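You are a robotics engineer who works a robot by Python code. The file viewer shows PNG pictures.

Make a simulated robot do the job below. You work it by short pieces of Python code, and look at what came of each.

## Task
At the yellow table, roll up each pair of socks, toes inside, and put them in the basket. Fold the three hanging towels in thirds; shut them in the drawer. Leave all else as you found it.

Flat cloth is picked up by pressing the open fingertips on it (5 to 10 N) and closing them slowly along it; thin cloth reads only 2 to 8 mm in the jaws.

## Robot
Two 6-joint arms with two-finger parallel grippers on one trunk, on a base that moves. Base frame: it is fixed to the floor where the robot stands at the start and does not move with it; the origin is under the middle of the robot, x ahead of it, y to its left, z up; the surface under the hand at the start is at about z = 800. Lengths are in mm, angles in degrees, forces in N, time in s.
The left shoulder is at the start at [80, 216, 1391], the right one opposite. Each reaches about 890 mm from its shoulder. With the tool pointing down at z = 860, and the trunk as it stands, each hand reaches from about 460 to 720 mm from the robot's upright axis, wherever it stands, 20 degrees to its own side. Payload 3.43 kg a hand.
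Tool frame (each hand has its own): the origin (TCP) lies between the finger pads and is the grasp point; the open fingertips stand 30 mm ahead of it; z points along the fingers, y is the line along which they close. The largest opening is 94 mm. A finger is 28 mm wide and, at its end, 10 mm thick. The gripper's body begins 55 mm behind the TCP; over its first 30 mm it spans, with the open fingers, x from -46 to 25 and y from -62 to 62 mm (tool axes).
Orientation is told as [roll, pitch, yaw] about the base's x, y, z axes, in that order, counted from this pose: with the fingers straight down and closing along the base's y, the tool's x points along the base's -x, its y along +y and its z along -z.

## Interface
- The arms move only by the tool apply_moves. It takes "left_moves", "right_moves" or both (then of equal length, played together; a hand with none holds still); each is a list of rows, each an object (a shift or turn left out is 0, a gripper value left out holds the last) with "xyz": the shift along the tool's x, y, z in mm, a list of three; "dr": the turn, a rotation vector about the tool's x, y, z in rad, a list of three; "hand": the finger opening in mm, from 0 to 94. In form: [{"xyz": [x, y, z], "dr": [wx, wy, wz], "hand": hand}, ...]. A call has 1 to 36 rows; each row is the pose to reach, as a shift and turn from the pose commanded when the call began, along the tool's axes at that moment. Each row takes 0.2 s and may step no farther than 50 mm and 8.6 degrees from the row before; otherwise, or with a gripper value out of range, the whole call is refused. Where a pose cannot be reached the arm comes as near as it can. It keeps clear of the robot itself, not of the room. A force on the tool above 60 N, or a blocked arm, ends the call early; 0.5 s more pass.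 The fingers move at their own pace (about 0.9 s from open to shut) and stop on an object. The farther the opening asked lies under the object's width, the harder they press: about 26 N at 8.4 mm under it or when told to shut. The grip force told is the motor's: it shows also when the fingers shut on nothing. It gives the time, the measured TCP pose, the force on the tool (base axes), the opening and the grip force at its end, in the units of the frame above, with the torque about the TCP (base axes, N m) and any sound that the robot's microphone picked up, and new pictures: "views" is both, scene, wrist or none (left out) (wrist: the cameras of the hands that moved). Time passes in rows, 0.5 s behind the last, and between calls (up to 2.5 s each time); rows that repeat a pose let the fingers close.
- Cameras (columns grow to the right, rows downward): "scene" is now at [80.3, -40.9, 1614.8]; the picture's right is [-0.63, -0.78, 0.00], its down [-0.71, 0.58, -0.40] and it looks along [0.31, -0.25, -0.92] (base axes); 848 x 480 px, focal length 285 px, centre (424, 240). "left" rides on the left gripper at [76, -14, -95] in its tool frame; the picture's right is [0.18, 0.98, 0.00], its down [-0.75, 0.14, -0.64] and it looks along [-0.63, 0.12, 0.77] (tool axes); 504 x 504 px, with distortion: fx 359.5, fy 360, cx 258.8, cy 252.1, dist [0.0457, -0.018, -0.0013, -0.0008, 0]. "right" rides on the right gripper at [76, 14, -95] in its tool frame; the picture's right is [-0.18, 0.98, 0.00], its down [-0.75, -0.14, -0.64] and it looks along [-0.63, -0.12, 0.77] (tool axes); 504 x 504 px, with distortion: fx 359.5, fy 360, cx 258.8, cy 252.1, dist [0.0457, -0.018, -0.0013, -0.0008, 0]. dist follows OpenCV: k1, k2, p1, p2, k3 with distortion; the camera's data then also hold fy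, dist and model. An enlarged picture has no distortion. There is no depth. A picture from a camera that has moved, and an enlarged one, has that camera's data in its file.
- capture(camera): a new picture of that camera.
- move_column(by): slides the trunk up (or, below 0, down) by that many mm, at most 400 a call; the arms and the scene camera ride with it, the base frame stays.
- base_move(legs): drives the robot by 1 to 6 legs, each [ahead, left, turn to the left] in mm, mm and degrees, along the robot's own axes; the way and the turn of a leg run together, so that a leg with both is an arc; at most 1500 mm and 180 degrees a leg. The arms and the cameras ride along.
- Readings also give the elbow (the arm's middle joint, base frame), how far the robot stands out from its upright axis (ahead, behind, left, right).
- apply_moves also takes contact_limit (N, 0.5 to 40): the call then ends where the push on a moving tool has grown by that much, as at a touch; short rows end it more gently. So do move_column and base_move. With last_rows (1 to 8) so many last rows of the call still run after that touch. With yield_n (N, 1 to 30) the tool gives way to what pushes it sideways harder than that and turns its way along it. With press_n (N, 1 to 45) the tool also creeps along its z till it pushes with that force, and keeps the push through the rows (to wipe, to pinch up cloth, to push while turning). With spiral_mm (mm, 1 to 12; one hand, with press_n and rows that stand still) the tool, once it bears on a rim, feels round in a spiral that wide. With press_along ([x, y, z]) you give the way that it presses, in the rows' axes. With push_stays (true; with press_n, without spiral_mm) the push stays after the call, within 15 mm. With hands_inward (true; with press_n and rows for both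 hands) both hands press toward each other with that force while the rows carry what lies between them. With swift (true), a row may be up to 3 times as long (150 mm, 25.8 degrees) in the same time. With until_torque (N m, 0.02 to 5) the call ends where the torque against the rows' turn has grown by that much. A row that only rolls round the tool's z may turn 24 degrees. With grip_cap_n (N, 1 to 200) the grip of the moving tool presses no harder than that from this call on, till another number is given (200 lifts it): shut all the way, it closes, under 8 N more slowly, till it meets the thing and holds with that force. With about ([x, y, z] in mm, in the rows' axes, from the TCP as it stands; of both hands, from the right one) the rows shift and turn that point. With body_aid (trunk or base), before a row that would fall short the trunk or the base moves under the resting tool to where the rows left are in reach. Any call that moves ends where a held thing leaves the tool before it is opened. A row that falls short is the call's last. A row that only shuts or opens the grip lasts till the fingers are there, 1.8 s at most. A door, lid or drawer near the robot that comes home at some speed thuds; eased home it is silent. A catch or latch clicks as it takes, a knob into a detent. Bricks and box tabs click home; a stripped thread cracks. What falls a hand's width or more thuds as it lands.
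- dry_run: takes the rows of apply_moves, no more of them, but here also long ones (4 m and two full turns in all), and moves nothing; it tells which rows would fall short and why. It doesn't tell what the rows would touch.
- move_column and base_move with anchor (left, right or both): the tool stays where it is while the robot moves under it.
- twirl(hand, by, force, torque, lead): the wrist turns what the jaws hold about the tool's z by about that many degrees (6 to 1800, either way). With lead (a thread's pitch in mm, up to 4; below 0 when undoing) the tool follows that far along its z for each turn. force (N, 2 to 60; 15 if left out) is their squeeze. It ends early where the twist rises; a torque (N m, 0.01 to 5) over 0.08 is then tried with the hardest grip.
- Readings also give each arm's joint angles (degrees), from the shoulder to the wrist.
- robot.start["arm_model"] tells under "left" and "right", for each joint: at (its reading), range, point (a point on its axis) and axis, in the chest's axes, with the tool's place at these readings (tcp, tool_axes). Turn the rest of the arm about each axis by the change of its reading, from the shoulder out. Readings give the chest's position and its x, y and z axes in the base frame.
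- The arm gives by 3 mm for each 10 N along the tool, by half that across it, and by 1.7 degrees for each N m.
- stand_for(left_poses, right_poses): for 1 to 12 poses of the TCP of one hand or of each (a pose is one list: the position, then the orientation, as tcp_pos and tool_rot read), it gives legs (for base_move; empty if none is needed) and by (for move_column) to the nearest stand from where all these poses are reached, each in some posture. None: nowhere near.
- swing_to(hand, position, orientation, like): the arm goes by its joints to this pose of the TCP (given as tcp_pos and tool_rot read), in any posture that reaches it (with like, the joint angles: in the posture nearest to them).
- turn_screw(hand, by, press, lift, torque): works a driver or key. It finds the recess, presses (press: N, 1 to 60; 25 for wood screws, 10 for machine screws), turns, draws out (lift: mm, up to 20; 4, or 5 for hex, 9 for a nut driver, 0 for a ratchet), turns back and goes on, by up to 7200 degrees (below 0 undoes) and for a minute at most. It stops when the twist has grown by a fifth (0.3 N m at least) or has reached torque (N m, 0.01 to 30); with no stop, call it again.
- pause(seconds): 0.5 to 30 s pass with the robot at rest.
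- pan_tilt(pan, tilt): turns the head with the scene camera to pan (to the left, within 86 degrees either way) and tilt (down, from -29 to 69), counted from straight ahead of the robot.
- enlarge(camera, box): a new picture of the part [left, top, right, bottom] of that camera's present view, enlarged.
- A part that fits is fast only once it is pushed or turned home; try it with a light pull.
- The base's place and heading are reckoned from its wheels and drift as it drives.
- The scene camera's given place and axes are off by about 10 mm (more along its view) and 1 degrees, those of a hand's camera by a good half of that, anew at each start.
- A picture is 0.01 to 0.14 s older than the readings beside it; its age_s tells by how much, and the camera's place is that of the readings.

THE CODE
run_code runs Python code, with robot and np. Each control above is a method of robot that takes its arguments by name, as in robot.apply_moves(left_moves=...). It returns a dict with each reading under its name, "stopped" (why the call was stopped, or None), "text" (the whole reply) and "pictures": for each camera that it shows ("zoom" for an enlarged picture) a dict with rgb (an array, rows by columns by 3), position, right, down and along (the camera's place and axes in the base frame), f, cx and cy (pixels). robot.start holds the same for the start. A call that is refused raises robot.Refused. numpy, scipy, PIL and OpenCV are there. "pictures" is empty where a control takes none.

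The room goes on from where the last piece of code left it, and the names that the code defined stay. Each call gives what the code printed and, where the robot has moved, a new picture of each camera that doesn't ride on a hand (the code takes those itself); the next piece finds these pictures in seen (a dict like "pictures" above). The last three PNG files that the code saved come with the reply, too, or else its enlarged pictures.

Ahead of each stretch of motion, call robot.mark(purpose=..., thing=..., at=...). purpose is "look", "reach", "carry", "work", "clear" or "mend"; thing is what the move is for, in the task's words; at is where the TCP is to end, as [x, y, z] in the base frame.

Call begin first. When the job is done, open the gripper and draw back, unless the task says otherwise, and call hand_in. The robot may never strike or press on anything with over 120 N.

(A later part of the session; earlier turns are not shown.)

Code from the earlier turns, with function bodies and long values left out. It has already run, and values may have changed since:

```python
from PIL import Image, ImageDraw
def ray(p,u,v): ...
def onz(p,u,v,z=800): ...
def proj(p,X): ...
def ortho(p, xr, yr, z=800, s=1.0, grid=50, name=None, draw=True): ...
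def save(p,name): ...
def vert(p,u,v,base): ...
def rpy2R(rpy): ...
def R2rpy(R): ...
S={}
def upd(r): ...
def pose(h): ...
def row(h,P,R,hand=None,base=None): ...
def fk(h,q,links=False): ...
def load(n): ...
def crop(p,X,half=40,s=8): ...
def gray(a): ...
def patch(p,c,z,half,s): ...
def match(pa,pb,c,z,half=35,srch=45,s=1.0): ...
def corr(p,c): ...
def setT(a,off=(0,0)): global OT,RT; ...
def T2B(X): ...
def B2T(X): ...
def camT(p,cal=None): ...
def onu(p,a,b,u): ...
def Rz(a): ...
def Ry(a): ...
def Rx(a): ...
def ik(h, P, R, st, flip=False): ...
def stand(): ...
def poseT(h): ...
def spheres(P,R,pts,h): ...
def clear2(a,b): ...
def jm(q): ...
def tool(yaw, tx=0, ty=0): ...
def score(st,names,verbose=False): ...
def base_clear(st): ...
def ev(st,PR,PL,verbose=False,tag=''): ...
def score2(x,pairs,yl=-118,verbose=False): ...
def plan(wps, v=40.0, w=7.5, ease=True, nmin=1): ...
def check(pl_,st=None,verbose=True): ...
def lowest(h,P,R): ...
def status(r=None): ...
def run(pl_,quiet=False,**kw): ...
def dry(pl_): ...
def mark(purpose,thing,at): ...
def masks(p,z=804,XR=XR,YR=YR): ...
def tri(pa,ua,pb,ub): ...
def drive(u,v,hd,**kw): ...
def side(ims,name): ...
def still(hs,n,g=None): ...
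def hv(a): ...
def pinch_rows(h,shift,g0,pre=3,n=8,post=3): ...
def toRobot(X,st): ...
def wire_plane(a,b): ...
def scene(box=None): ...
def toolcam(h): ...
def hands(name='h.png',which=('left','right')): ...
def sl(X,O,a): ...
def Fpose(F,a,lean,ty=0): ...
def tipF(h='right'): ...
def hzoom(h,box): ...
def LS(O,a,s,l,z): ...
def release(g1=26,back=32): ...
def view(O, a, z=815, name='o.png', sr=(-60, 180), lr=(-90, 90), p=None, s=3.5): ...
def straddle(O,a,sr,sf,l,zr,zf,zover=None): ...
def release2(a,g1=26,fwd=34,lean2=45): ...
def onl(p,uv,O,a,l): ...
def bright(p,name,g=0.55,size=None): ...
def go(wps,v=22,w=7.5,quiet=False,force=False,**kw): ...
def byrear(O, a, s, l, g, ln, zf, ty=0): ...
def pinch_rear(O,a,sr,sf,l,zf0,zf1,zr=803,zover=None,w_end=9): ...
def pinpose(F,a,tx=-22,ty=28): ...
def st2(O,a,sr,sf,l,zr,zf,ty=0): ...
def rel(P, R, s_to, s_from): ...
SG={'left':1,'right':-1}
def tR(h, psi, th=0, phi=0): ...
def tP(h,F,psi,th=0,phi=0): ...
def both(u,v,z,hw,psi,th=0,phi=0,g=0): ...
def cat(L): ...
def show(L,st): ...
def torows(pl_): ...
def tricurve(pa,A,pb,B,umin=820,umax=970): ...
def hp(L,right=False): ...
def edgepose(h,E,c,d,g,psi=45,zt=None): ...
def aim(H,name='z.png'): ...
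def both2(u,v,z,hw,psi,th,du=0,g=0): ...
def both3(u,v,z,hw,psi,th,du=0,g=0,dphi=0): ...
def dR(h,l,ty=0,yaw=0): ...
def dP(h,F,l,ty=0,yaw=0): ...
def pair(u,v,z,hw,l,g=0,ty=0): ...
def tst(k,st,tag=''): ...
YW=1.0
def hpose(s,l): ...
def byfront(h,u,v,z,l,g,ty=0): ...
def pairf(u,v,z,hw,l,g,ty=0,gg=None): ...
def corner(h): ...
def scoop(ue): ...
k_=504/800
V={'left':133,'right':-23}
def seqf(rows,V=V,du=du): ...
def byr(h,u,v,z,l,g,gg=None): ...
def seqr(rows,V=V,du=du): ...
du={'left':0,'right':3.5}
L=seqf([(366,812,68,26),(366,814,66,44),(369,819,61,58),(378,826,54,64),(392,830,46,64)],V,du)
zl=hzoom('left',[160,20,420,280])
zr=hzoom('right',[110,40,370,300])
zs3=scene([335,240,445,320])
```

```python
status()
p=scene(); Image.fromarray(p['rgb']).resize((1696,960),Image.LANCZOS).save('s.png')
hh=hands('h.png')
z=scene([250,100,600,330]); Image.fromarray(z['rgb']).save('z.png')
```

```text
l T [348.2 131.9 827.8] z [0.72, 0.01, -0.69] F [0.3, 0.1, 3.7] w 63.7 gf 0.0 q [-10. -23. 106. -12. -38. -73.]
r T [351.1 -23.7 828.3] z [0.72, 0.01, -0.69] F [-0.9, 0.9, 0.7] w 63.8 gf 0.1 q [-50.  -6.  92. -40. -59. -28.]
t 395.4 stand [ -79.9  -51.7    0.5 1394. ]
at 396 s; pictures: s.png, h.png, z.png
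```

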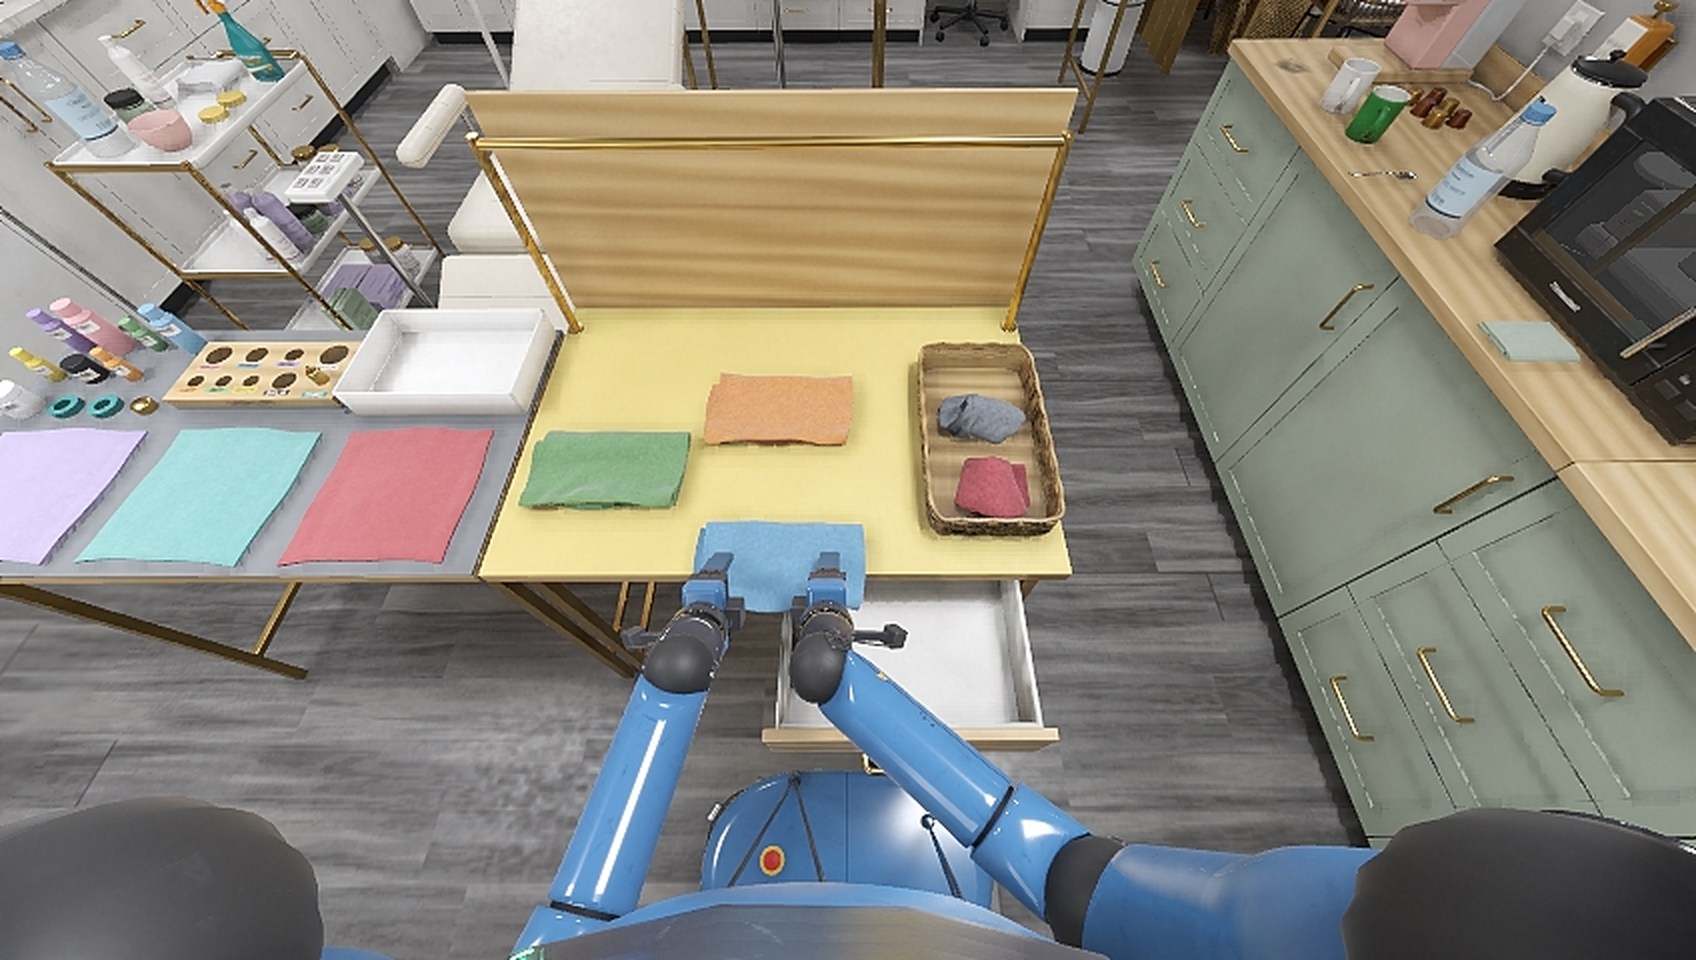

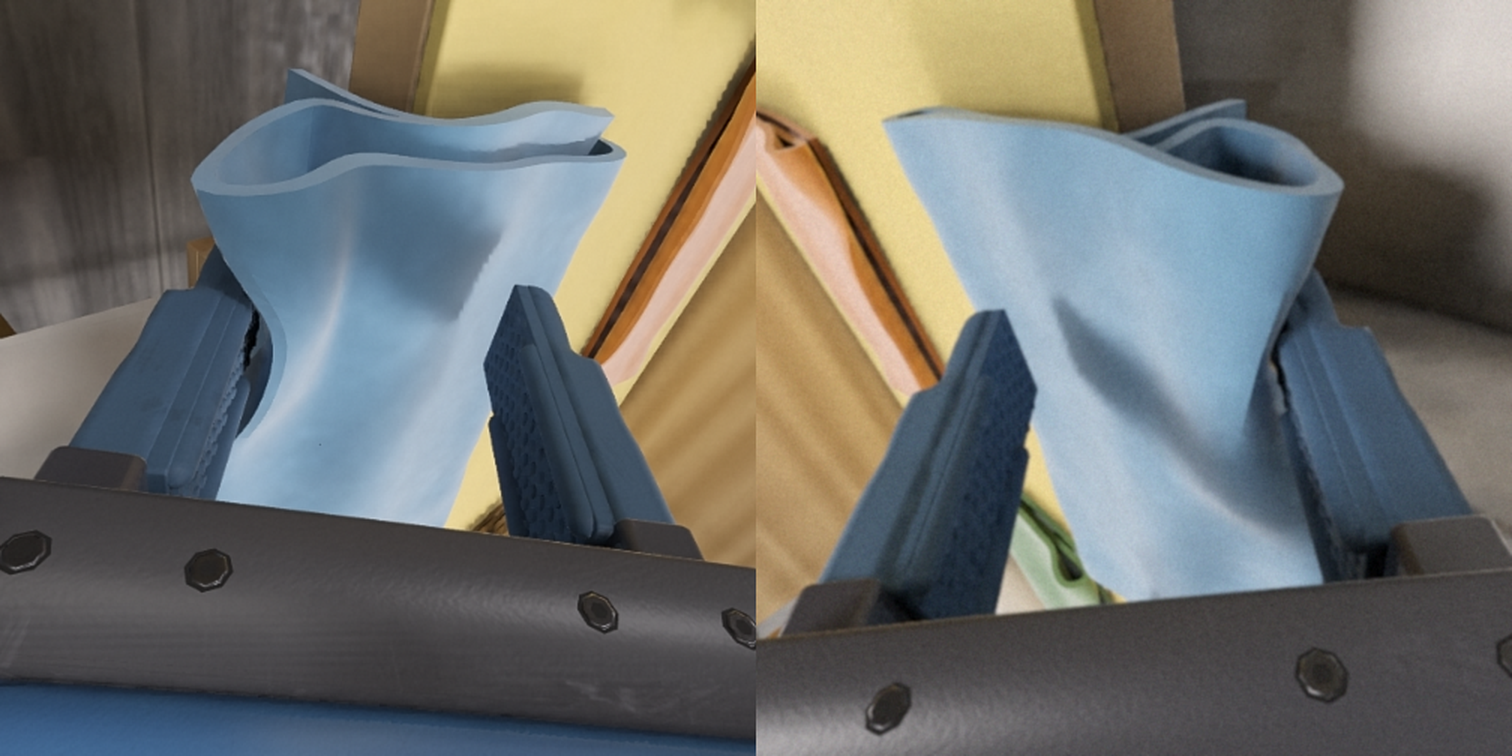

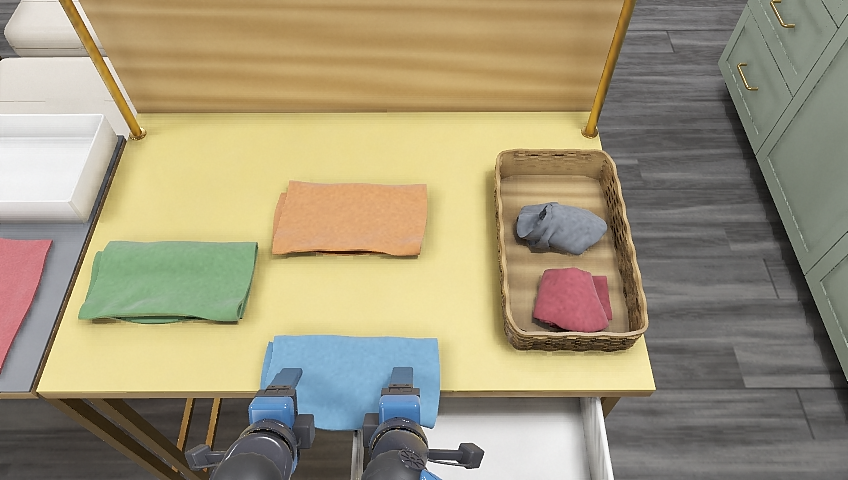

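```python
def sp(h,X,g,l,gg=None,yaw=None,ty=0):
    # side pinch: inner pad tip corner at X, lean l (fingers point inward)
    yaw=YW if yaw is None else yaw; s=SG[h]; R=tool(yaw,-s*l,ty); c=R[:,1]*s
    return (np.array(X,float)+c*g/2-30*R[:,2],R,g if gg is None else gg)
def spp(u,v,z,hw,g,l,gg=None,yaw=None,ty=0):
    yaw=YW if yaw is None else yaw
    return {h:sp(h,np.array([u,v,z],float)+hv(90+yaw)*SG[h]*hw,g,l,gg,yaw,ty) for h in SG}
st=stand()
print(spp(447,50,809,65,66,7)['left'][0],spp(447,50,809,65,66,7)['right'][0])
tst(spp(447,50,809,65,66,7),st,'pinch'); tst(spp(447,50,880,48,19,22),st,'lift')
tst(spp(280,-141,880,48,19,22),st,'over'); tst(spp(280,-141,690,62,19,8),st,'down'); tst(spp(280,-141,690,62,70,4),st,'open')
L=seqf([(398,822,45,78),(403,812,43,90),(404,807.5,42,94),(404,807,41,94),(408,807,37,94),(417,807,32,94),(428,807,27,94),(440,807,22,94),(451,807,17,94),(458,807,14,94)],V,{'left':0,'right':2.5})
check(L); dry(L)
for h in SG: print(h,[ (k[0]+30*k[1][:,2]-(k[1][:,1] if k[1][0,1]+k[1][2,1]>0 else -k[1][:,1])*k[2]/2).round(0)[[0,2]].tolist() for k in L[h]])
```

```text
[445.2 151.4 834.8] [448.8 -51.4 834.8]
pinch l q[  1.  15.  79.   7. -94.  -0.] sl 112 elbow [ 207.  218. 1053.] | r q[-23.  22.  69.   6. -88.  22.] sl 81 elbow [ 235. -151. 1071.] aa 74
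lift l q[   3.   15.   89.   23. -104.    3.] sl 145 elbow [ 210.  223. 1054.] | r q[-20.  20.  81.  21. -93.  23.] sl 118 elbow [ 231. -159. 1067.] aa 49
over l q[-30.  -4. 113.  19. -96.  35.] sl 243 elbow [  88.  211. 1030.] | r q[   4.  -11.  119.   23. -108.    2.] sl 272 elbow [  48. -213. 1031.] aa 49
down l q[-36.   1.  75.   7. -72.  35.] sl 98 elbow [ 116.  189. 1033.] | r q[ -4.  -9.  86.   8. -76.   1.] sl 134 elbow [  60. -217. 1030.] aa 25
open l q[-35.   0.  76.   3. -74.  35.] sl 102 elbow [ 112.  193. 1032.] | r q[ -2.  -9.  86.   4. -77.   1.] sl 134 elbow [  59. -216. 1030.] aa 62
left rows 10 joint margins [ 97.  44.  44. 152.  34.  88.] slack 168 elbow low 974 body low 797
right rows 10 joint margins [ 58.  61.  58. 125.  34. 116.] slack 115 elbow low 974 body low 797
arm-arm 60
dry: every row is in reach
left [[343.0, 767.0], [337.0, 751.0], [334.0, 745.0], [333.0, 745.0], [333.0, 750.0], [337.0, 757.0], [344.0, 764.0], [353.0, 772.0], [361.0, 780.0], [367.0, 784.0]]
right [[345.0, 767.0], [340.0, 751.0], [337.0, 745.0], [336.0, 745.0], [335.0, 750.0], [340.0, 757.0], [347.0, 764.0], [355.0, 772.0], [364.0, 780.0], [369.0, 784.0]]
at 396 s; pictures: scene
```

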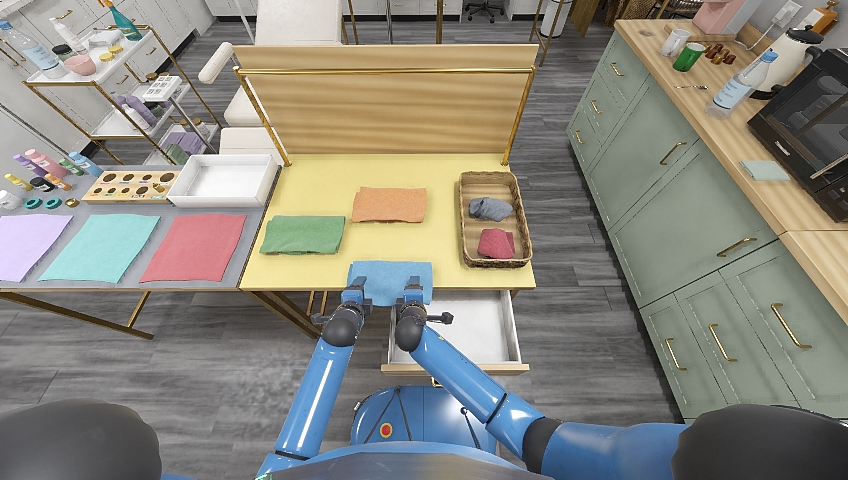

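```python
mark('mend','blue towel, slide back onto the table',L['right'][-1][0])
for h in SG: L[h].insert(4,L[h][3])
r=run(L); H=hands()
print(corner('left'),corner('right'),S['left_ft_torque'] if 'left_ft_torque' in S else [k for k in S])
zs3=scene([335,225,455,315]); ortho(zs3,(320,580),(-120,220),z=810,s=3,grid=20,name='o.png')
```

```text
l T [404.7 131.9 827.2] z [0.25, 0.0, -0.97] F [-1.7, 2.5, 7.0] w 93.9 gf 0.2 q [ -6.   0.  95.  -2. -81. -84.]
r T [407.3 -24.1 826.6] z [0.25, 0.0, -0.97] F [0.3, 2.0, 4.1] w 93.9 gf 0.0 q [-34.  12.  81.  -8. -80. -56.]
t 398.2 stand [ -81.1  -52.     0.5 1394. ]
  > left joints allow a turn about the tool's z of: [80.0, -250.0]
  > right joints allow a turn about the tool's z of: [220.0, -110.0]
[457.6 132.7 809.8] [460.3 -23.1 809.5] ['stopped', 'time_s', 'left_tcp_pos', 'left_tool_rot', 'left_ft_force', 'left_torque', 'left_gripper_width', 'left_gripper_force', 'left_joint angles', 'left_elbow', 'right_tcp_pos', 'right_tool_rot', 'right_ft_force', 'right_torque', 'right_gripper_width', 'right_gripper_force', 'right_joint angles', 'right_elbow', 'trunk travel left (down, up)', 'robot x, y, heading', 'stands out', 'chest position', 'chest axes', 'head pan, tilt', 'arm_model', "left joints allow a turn about the tool's z of", "right joints allow a turn about the tool's z of", 'left_mean force', 'right_mean force', 'left hand out of reach, approached as far as the arm can', 'right hand out of reach, approached as far as the arm can', 'stopped in row 4 (left hand)']
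at 398 s; pictures: scene, h.png, o.png
```

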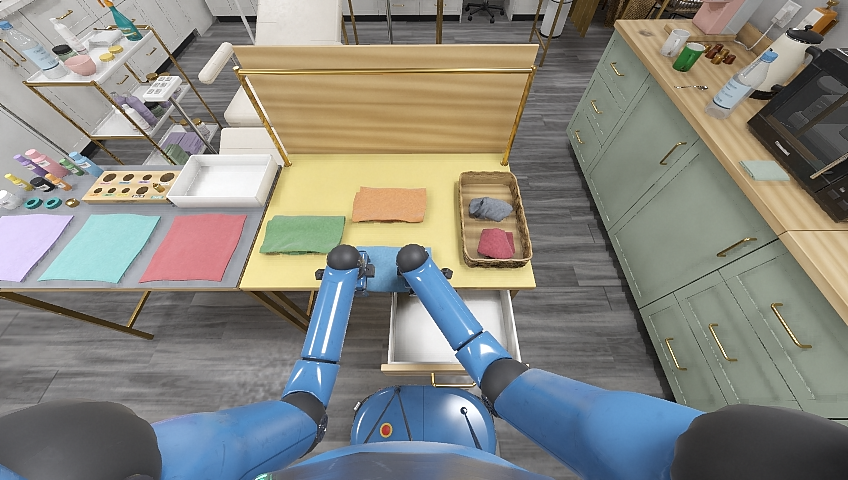

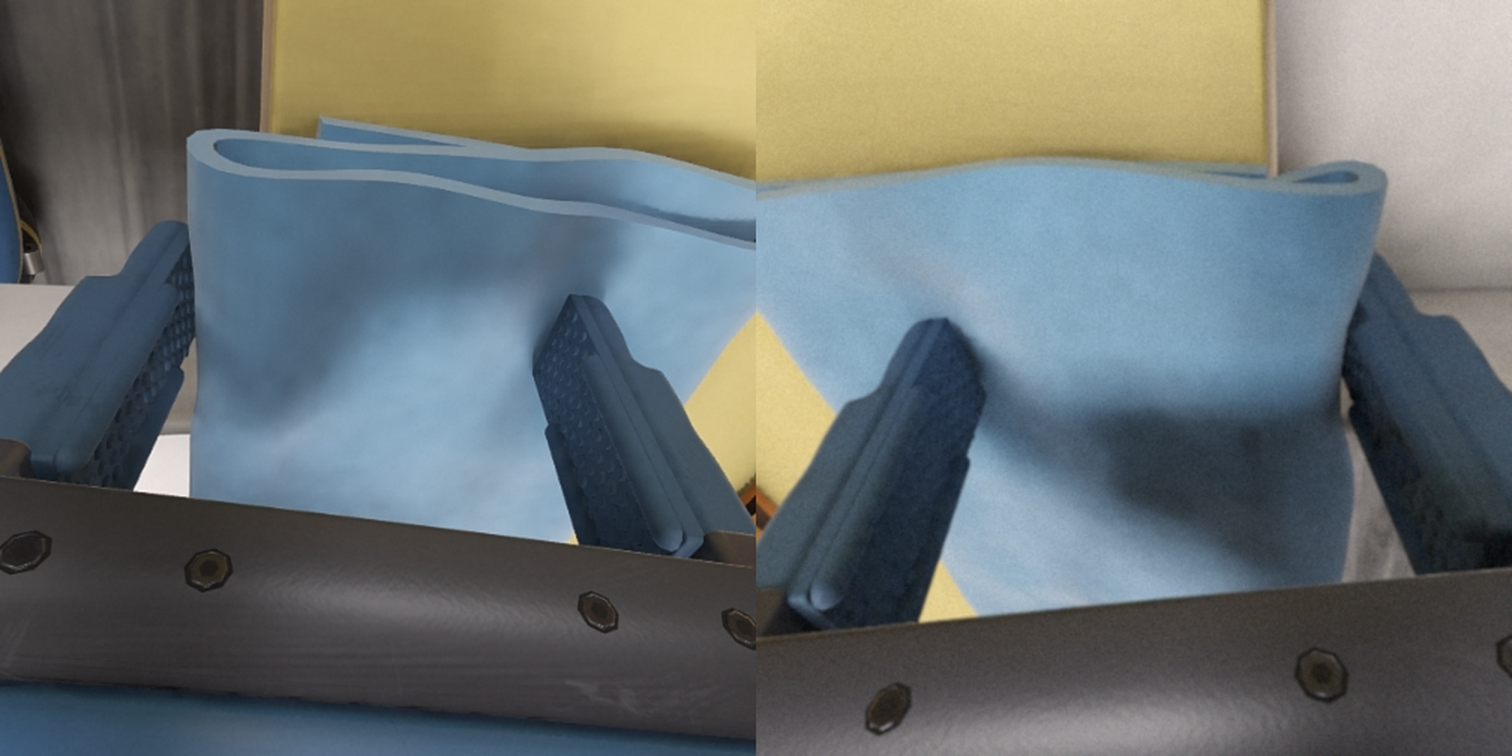

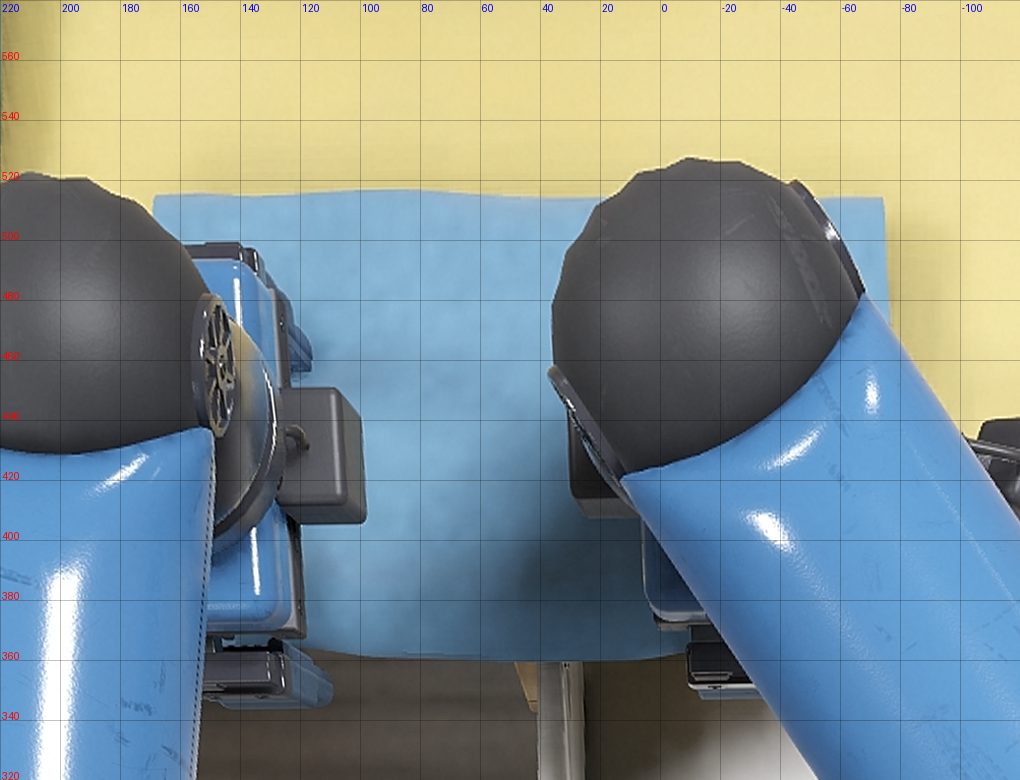

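```python
pl_,pr_=H['left'],H['right']
for nm,p_,pts in (('L C',pl_,[(322,120,803),(400,132,803),(490,147,803)]),('L B',pl_,[(300,140,807),(400,145,807),(520,148,808),(640,150,808),(750,178,808)]),('L A',pl_,[(250,180,815),(400,180,815),(520,207,813),(600,212,813),(750,247,815)]),
                  ('R A',pr_,[(4,190,814),(120,182,813),(280,165,812),(440,180,812),(600,190,812)]),('R C',pr_,[(440,168,803),(510,170,803)])):
    print(nm,[onz(p_,a/1.5,b/1.5,z).round(0).tolist() for a,b,z in pts])
zl=hzoom('left',[100,40,504,200]); zr=hzoom('right',[0,60,440,200])
im=[Image.fromarray((255*(z['rgb']/255.)**0.7).astype(np.uint8)) for z in(zl,zr)]
im=[i.resize((1500,int(i.height*1500/i.width)),Image.LANCZOS) for i in im]
W=Image.new('RGB',(1500,im[0].height+im[1].height)); W.paste(im[0],(0,0)); W.paste(im[1],(0,im[0].height)); W.save('z.png')
print(pl_['position'],pr_['position'],S['left_torque'],S['right_torque'])
```

```text
L C [[388.0, 176.0, 803.0], [404.0, 176.0, 803.0], [424.0, 176.0, 803.0]]
L B [[383.0, 173.0, 807.0], [403.0, 175.0, 807.0], [429.0, 178.0, 808.0], [458.0, 181.0, 808.0], [492.0, 178.0, 808.0]]
L A [[374.0, 168.0, 815.0], [402.0, 171.0, 815.0], [431.0, 168.0, 813.0], [451.0, 168.0, 813.0], [498.0, 164.0, 815.0]]
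R A [[487.0, -72.0, 814.0], [457.0, -72.0, 813.0], [421.0, -72.0, 812.0], [390.0, -67.0, 812.0], [364.0, -64.0, 812.0]]
R C [[392.0, -66.0, 803.0], [379.0, -65.0, 803.0]]
[366.  208.1 913.2] [ 369.1 -102.5  906.5] [-0.24, -0.15, -0.02] [-0.22, -0.26, 0.15]
at 398 s; pictures: none, as the robot has not moved
```

```python
import os; print(os.getcwd(), W.size); W.save('z3.png')
```

```text
/workdir/runs/start0 (1500, 3000)
at 398 s; pictures: none, as the robot has not moved
```

```python
zl=hzoom('left',[100,0,400,300]); zr=hzoom('right',[140,0,440,300])
side([Image.fromarray((255*(z['rgb']/255.)**0.7).astype(np.uint8)).resize((800,800),Image.LANCZOS) for z in(zl,zr)],'z.png')
```

```text
at 398 s; pictures: z.png
```

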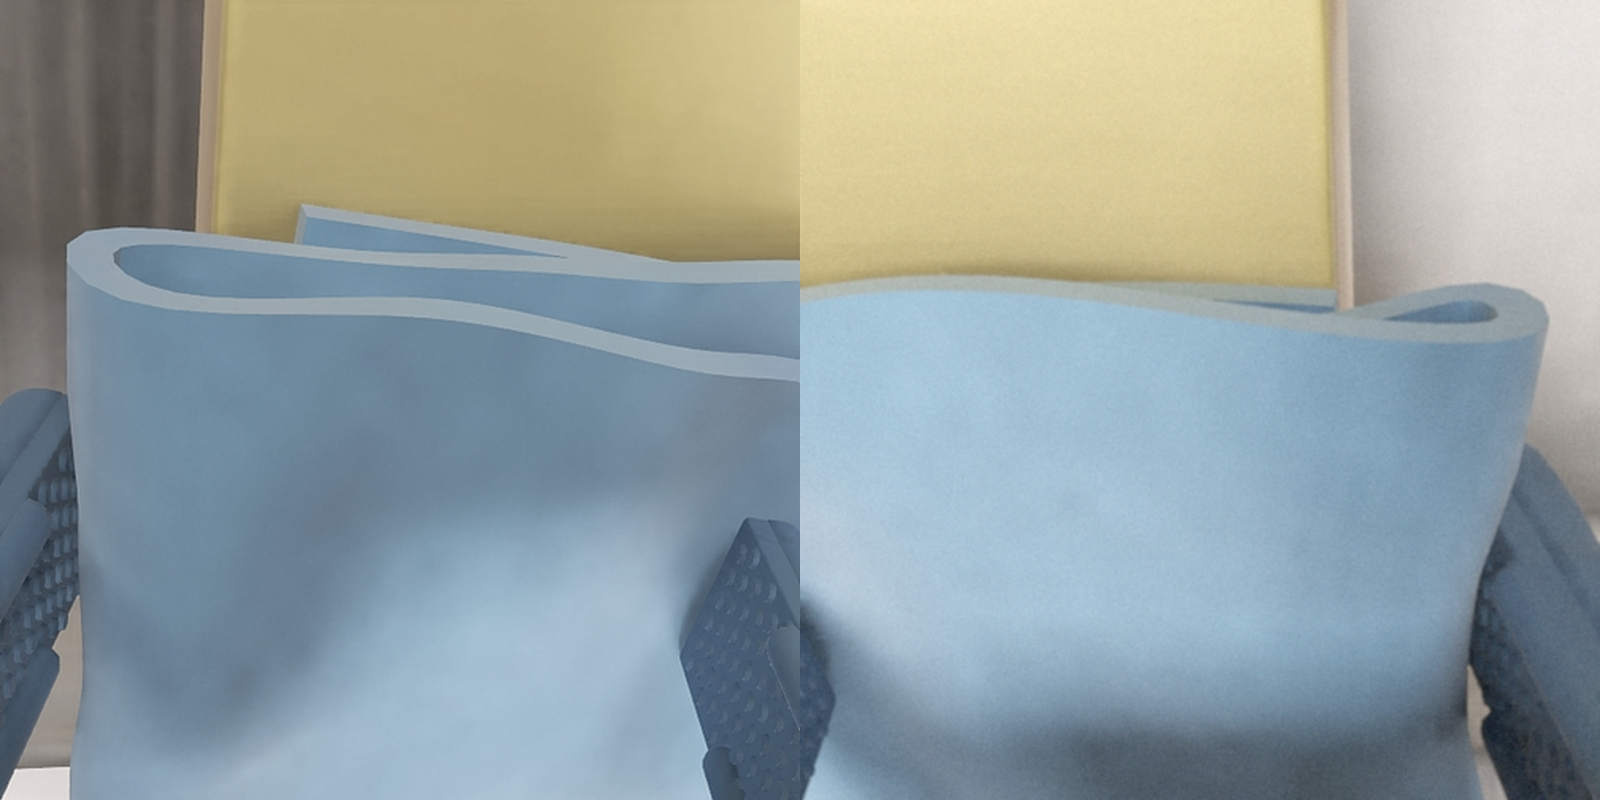

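```python
Lq=seqf([(455,815,13,94),(451,830,8,94),(455,845,2,94)],V,{'left':0,'right':2.5})
tgt=spp(441,53,828,64,70,6.5); hi=spp(441,53,842,66,72,4)
wp={h:Lq[h]+[hi[h],tgt[h]] for h in SG}
pl0=plan(wp,v=22,w=8); check(pl0); dry(pl0)
for h in SG:
    print(h,[ [ (k[0]+30*k[1][:,2]+s*k[1][:,1]*k[2]/2).round(0).tolist() for s in(-1,1)] for k in pl0[h][::2]])
```

```text
left rows 16 joint margins [101.  67.  50. 157.  13.  88.] slack 128 elbow low 977 body low 879
right rows 16 joint margins [ 74.  79.  64. 158.  17. 113.] slack 94 elbow low 993 body low 879
arm-arm 43
dry: every row is in reach
left [[[362.0, 131.0, 800.0], [454.0, 133.0, 819.0]], [[362.0, 130.0, 842.0], [456.0, 134.0, 845.0]], [[374.0, 121.0, 842.0], [460.0, 148.0, 844.0]], [[388.0, 116.0, 843.0], [460.0, 162.0, 843.0]], [[402.0, 114.0, 843.0], [458.0, 175.0, 842.0]], [[417.0, 115.0, 843.0], [453.0, 185.0, 840.0]], [[430.0, 117.0, 843.0], [446.0, 191.0, 839.0]], [[440.0, 118.0, 838.0], [439.0, 189.0, 831.0]]]
right [[[456.0, -23.0, 819.0], [364.0, -25.0, 800.0]], [[458.0, -24.0, 845.0], [365.0, -23.0, 842.0]], [[463.0, -38.0, 844.0], [376.0, -14.0, 842.0]], [[464.0, -53.0, 843.0], [390.0, -9.0, 843.0]], [[462.0, -67.0, 842.0], [405.0, -8.0, 843.0]], [[458.0, -78.0, 840.0], [419.0, -9.0, 843.0]], [[451.0, -84.0, 839.0], [433.0, -11.0, 843.0]], [[443.0, -83.0, 831.0], [442.0, -12.0, 838.0]]]
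at 398 s; pictures: scene
```

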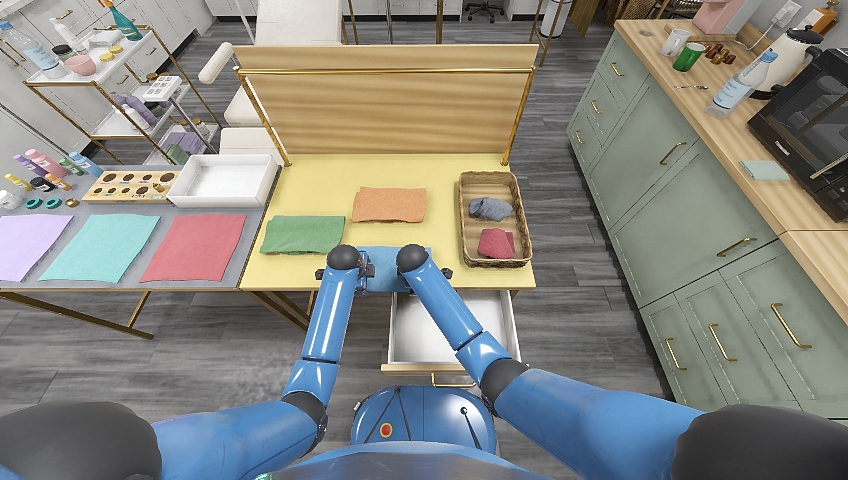

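```python
Lq=seqf([(456,815,14,94),(447,820,14,94),(446,834,7,94),(455,845,2,94)],V,{'left':0,'right':2.5})
wp={h:Lq[h]+[hi[h],tgt[h]] for h in SG}
mark('reach','blue towel, side edges',tgt['right'][0])
r=go(wp,v=16,w=8); H=hands()
zs3=scene([335,225,455,315]); ortho(zs3,(320,580),(-120,220),z=808,s=3,grid=20,name='o.png')
```

```text
l T [439.5 155.6 850.4] z [-0.01, -0.11, -0.99] F [-0.7, 0.0, 3.2] w 70.0 gf 0.1 q [  2.  14.  83.   6. -98.   0.]
r T [444.  -50.3 850.5] z [-0.01, 0.11, -0.99] F [1.2, -0.7, 0.8] w 70.0 gf 0.1 q [-23.  21.  73.   6. -92.  23.]
t 402.2 stand [ -79.4  -51.8    0.5 1394. ]
  > left joints allow a turn about the tool's z of: [170.0, -170.0]
  > right joints allow a turn about the tool's z of: [140.0, -190.0]
at 402 s; pictures: scene, h.png, o.png
```

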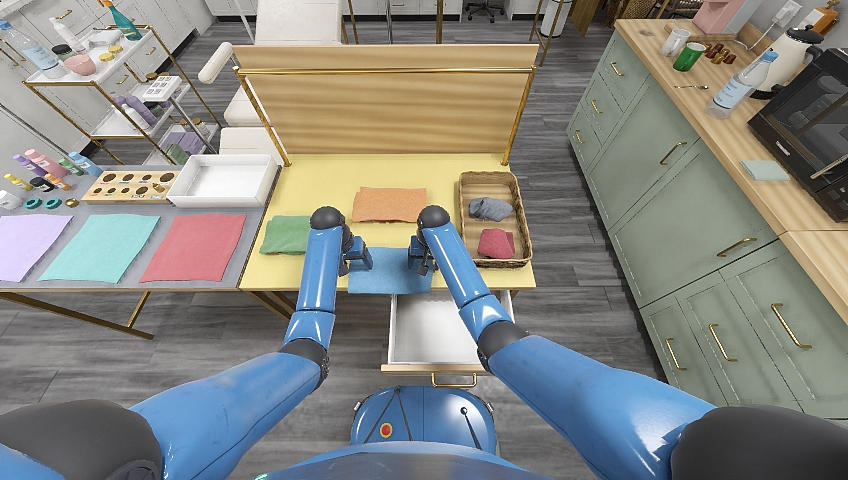

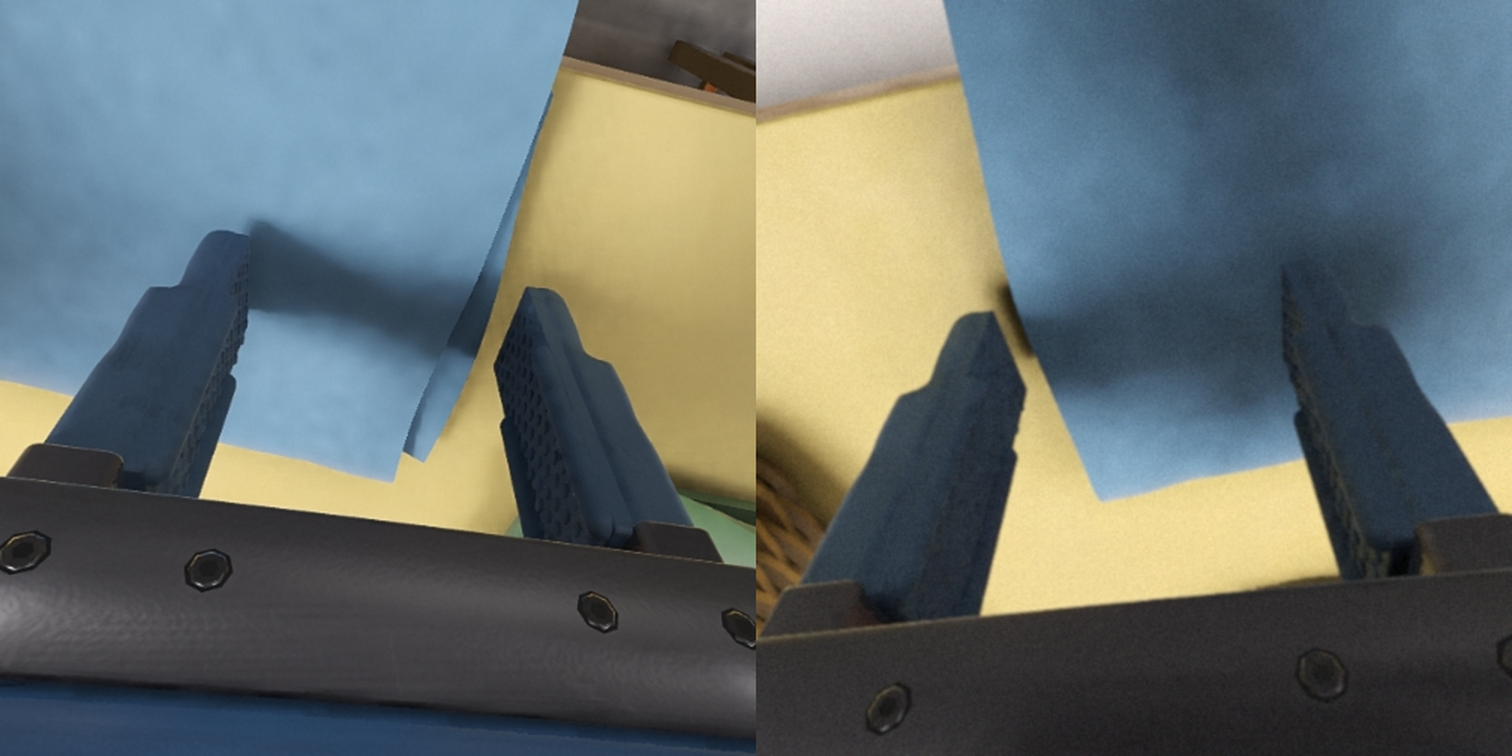

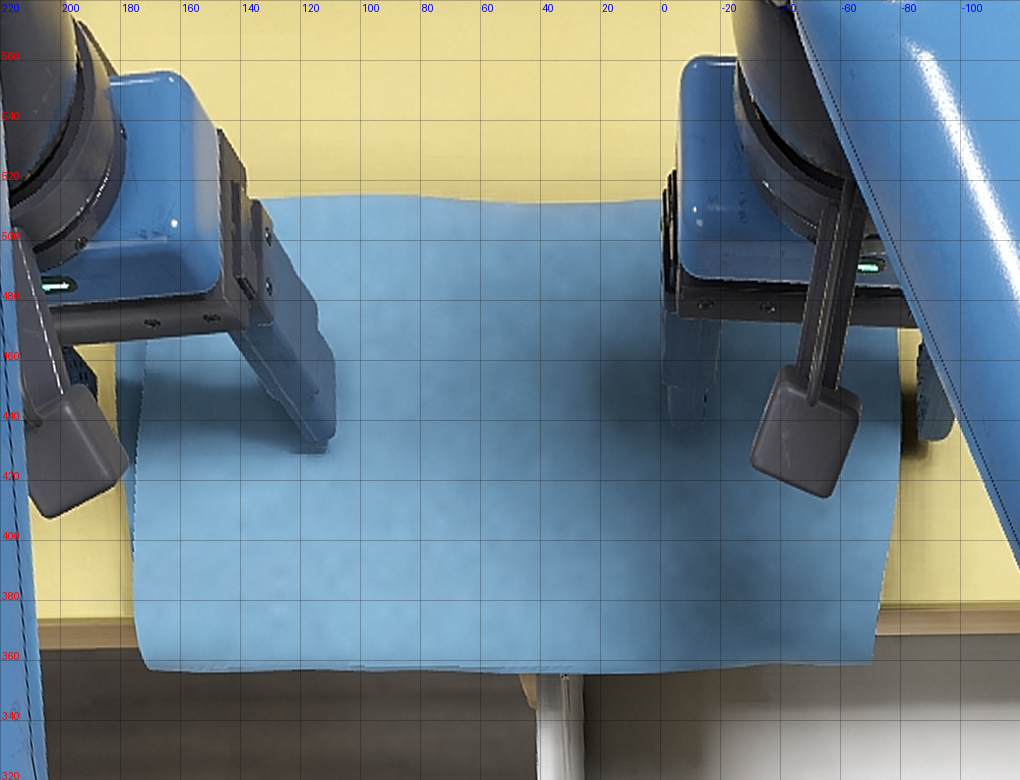

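```python
pl_,pr_=H['left'],H['right']
for nm,p_,pts in (('L B',pl_,[(520,215,807),(498,290,807),(475,360,807),(423,460,807)]),('L A',pl_,[(515,190,813),(480,275,813),(445,345,813),(392,482,813)]),
                  ('R A',pr_,[(228,180,812),(257,295,812),(284,365,812),(345,498,812)])):
    print(nm,[onz(p_,a/1.5,b/1.5,z).round(0).tolist() for a,b,z in pts])
def pads(h):
    P,R=poseT(h); g=S[h+'_gripper_width']; c=R[:,1]*SG[h]; F=P+30*R[:,2]
    return (F-c*g/2).round(1).tolist(),(F+c*g/2).round(1).tolist(),(F+c*(g/2+10)).round(1).tolist()
for h in SG: print(h,pads(h),S[h+'_ft_force'],S[h+'_torque'])
```

```text
L B [[412.0, 181.0, 807.0], [434.0, 183.0, 807.0], [459.0, 185.0, 807.0], [508.0, 181.0, 807.0]]
L A [[405.0, 176.0, 813.0], [428.0, 176.0, 813.0], [452.0, 173.0, 813.0], [517.0, 172.0, 813.0]]
R A [[401.0, -75.0, 812.0], [430.0, -78.0, 812.0], [453.0, -78.0, 812.0], [513.0, -74.0, 812.0]]
left ([440.0, 117.5, 824.6], [438.5, 187.0, 816.6], [438.3, 196.9, 815.5]) [-0.7, 0.0, 3.2] [0.03, -0.25, 0.13]
right ([443.2, -12.2, 824.6], [443.9, -81.7, 816.8], [444.0, -91.7, 815.7]) [1.2, -0.7, 0.8] [0.1, 0.1, 0.2]
at 402 s; pictures: none, as the robot has not moved
```

```python
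F0={h:(np.array(S[h+'_ft_force']),np.array(S[h+'_torque'])) for h in SG}
L=cat([spp(441,52.5,z,64.5,76,5.8) for z in(824,819,812,808,807.7)])
r=run(L); H=hands()
for h in SG: print(h,pads(h),np.array(S[h+'_ft_force'])-F0[h][0],np.array(S[h+'_torque'])-F0[h][1])
```

```text
l T [439.8 157.8 836. ] z [0.0, -0.1, -0.99] F [1.6, 1.3, 5.1] w 76.0 gf 0.1 q [  2.  14.  81.   6. -95.  -0.]
r T [442.5 -52.3 835.7] z [-0.0, 0.1, -0.99] F [-0.5, -0.5, 6.0] w 76.0 gf 0.0 q [-23.  21.  70.   5. -89.  23.]
t 403.7 stand [ -80.4  -51.9    0.5 1394.1]
  > left joints allow a turn about the tool's z of: [170.0, -170.0]
  > right joints allow a turn about the tool's z of: [150.0, -190.0]
left ([440.6, 116.9, 810.1], [439.1, 192.5, 802.3], [438.9, 202.4, 801.2]) [2.3 1.3 1.9] [-0.4  0.5  0. ]
right ([441.8, -11.4, 809.8], [443.2, -87.0, 802.0], [443.4, -97.0, 800.9]) [-1.7  0.2  5.2] [ 0.1 -0.3 -0.1]
at 404 s; pictures: scene, h.png
```

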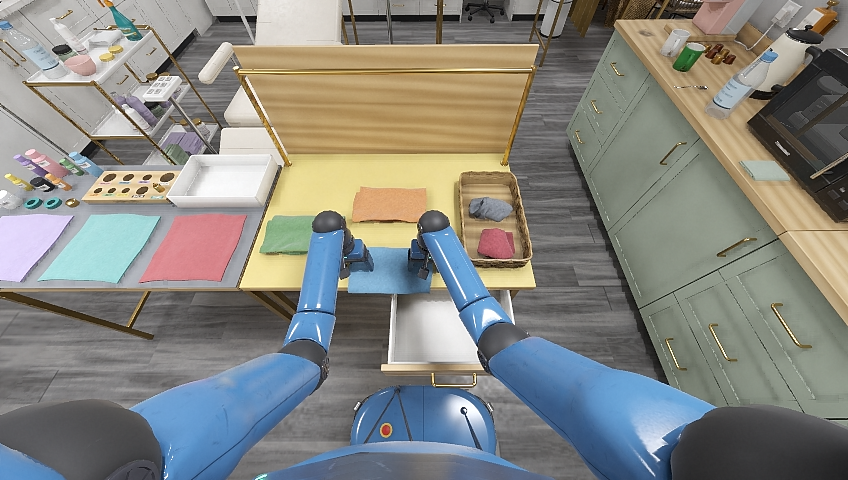

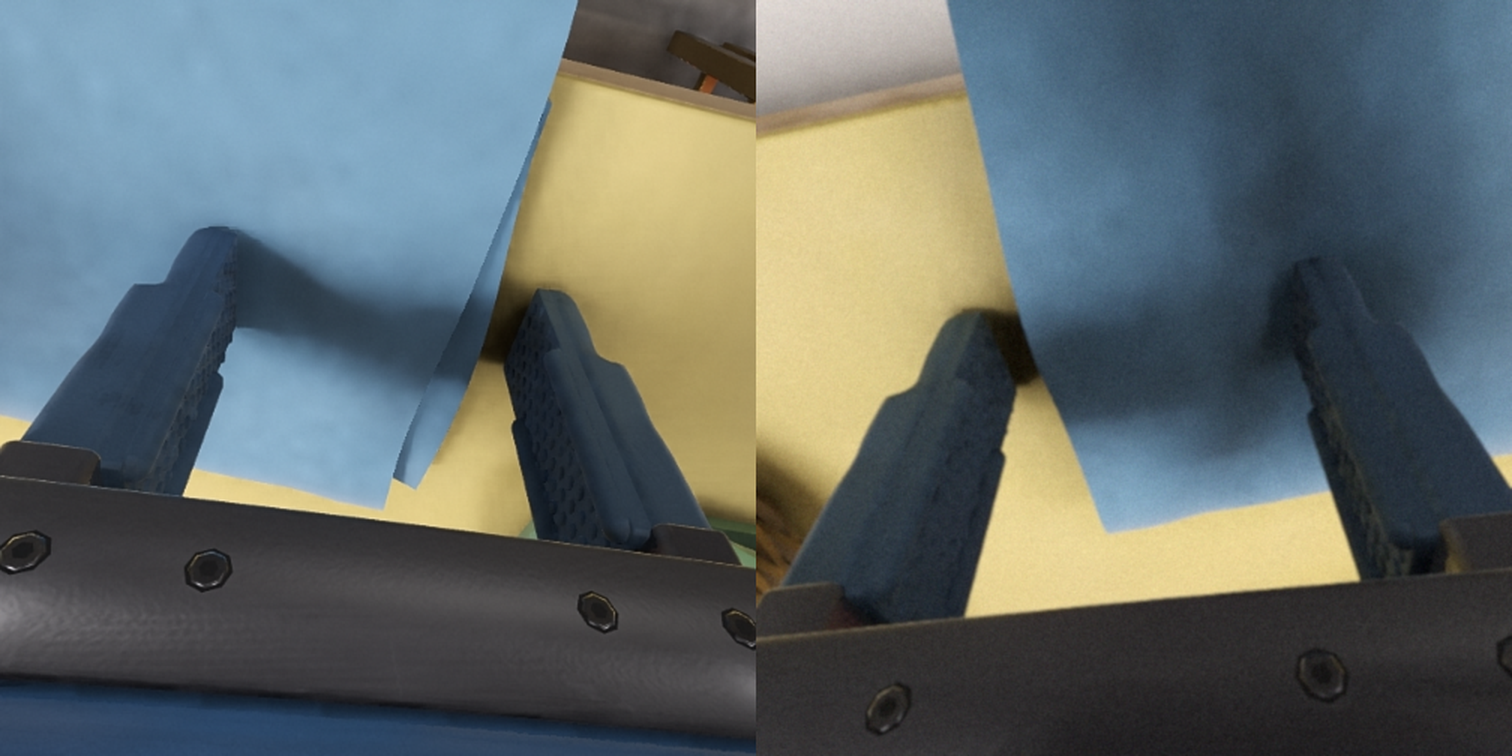

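```python
def sweep(gs,dz=9.0,lead=True,X=None,last=None):
    L={}
    for h in SG:
        X0=np.array(pads(h)[0]) if X is None else X[h]; rows=[]
        for i,g in enumerate(gs):
            gc=gs[min(i+1,len(gs)-1)] if lead else g
            if last is not None and i>=len(gs)-2: gc=last
            rows.append(sp(h,X0,g,np.degrees(np.arcsin(dz/(g+10))),gc))
        L[h]=rows
    return L
mark('work','blue towel, pinch side edges',[442,-37,836])
L=sweep([76,70,64,58,52,46]); r=run(L); H=hands()
for h in SG: print(h,pads(h),np.array(S[h+'_ft_force']),np.array(S[h+'_torque']))
zs3=scene([335,225,455,315]); Image.fromarray(zs3['rgb']).save('z2.png')
```

```text
l T [440.4 144.3 836.1] z [0.01, -0.15, -0.99] F [1.3, 2.7, 5.3] w 45.1 gf 0.3 q [  1.  14.  81.   9. -94.   0.]
r T [442.4 -39.6 835.7] z [0.0, 0.16, -0.99] F [0.1, -2.0, 6.1] w 44.7 gf 0.0 q [-23.  21.  70.   8. -87.  23.]
t 405.3 stand [ -80.4  -52.2    0.5 1394. ]
  > left joints allow a turn about the tool's z of: [170.0, -170.0]
  > right joints allow a turn about the tool's z of: [150.0, -190.0]
left ([441.0, 117.5, 809.9], [440.2, 162.0, 803.0], [440.1, 171.9, 801.5]) [1.3 2.7 5.3] [-0.2  0.   0.1]
right ([442.0, -12.8, 809.7], [442.9, -56.9, 802.5], [443.1, -66.8, 800.9]) [ 0.1 -2.   6.1] [ 0.2 -0.3  0.1]
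at 405 s; pictures: scene, h.png, z2.png
```

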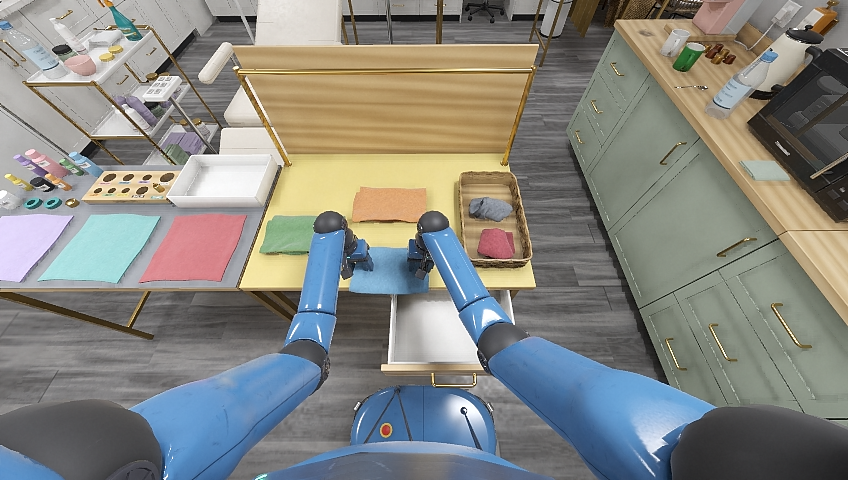

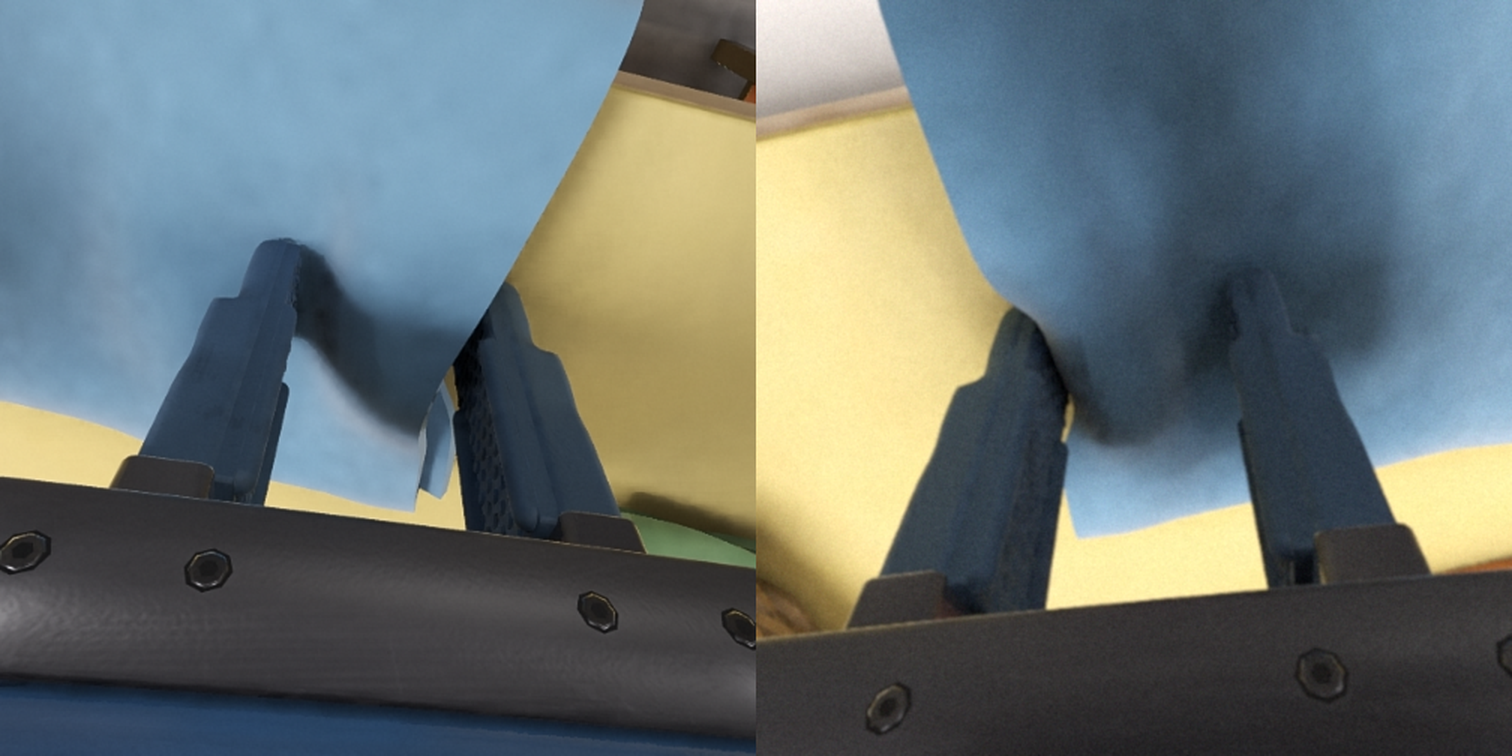

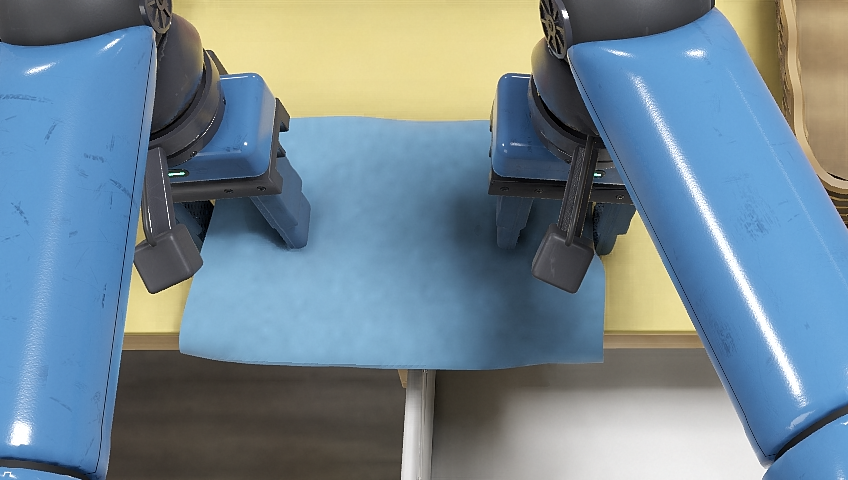

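```python
L=sweep([45,39,33,27,22,19,19,19],last=0)
for h in SG:
    L[h]=[(P,R,g) for (P,R,_),g in zip(L[h],[39,33,27,21,14,0,0,0])]
r=run(L); H=hands()
for h in SG: print(h,pads(h),np.array(S[h+'_ft_force']),np.array(S[h+'_torque']))
zs3=scene([335,225,455,315]); Image.fromarray(zs3['rgb']).save('z2.png')
```

```text
l T [440.7 136.6 836.1] z [0.0, -0.31, -0.95] F [1.0, 0.8, 5.3] w 12.5 gf 24.5 q [  4.  14.  79.  18. -94.  -3.]
r T [443.  -30.5 838.2] z [-0.01, 0.31, -0.95] F [-0.7, -2.1, 10.7] w 13.4 gf 25.1 q [-21.  20.  71.  17. -85.  20.]
t 408.0 stand [ -80.9  -52.1    0.5 1394.1]
  > left_mean force: [0.84, 0.8, 5.6]
  > right_mean force: [-0.25, -1.89, 9.23]
  > left joints allow a turn about the tool's z of: [170.0, -170.0]
  > right joints allow a turn about the tool's z of: [150.0, -190.0]
left ([440.8, 121.3, 809.6], [440.6, 133.1, 805.6], [440.5, 142.6, 802.5]) [1.  0.8 5.3] [0.2 0.1 0. ]
right ([442.7, -14.8, 811.8], [442.9, -27.6, 807.6], [443.1, -37.1, 804.5]) [-0.7 -2.1 10.7] [-0.1 -0.1  0.1]
at 408 s; pictures: scene, h.png, z2.png
```

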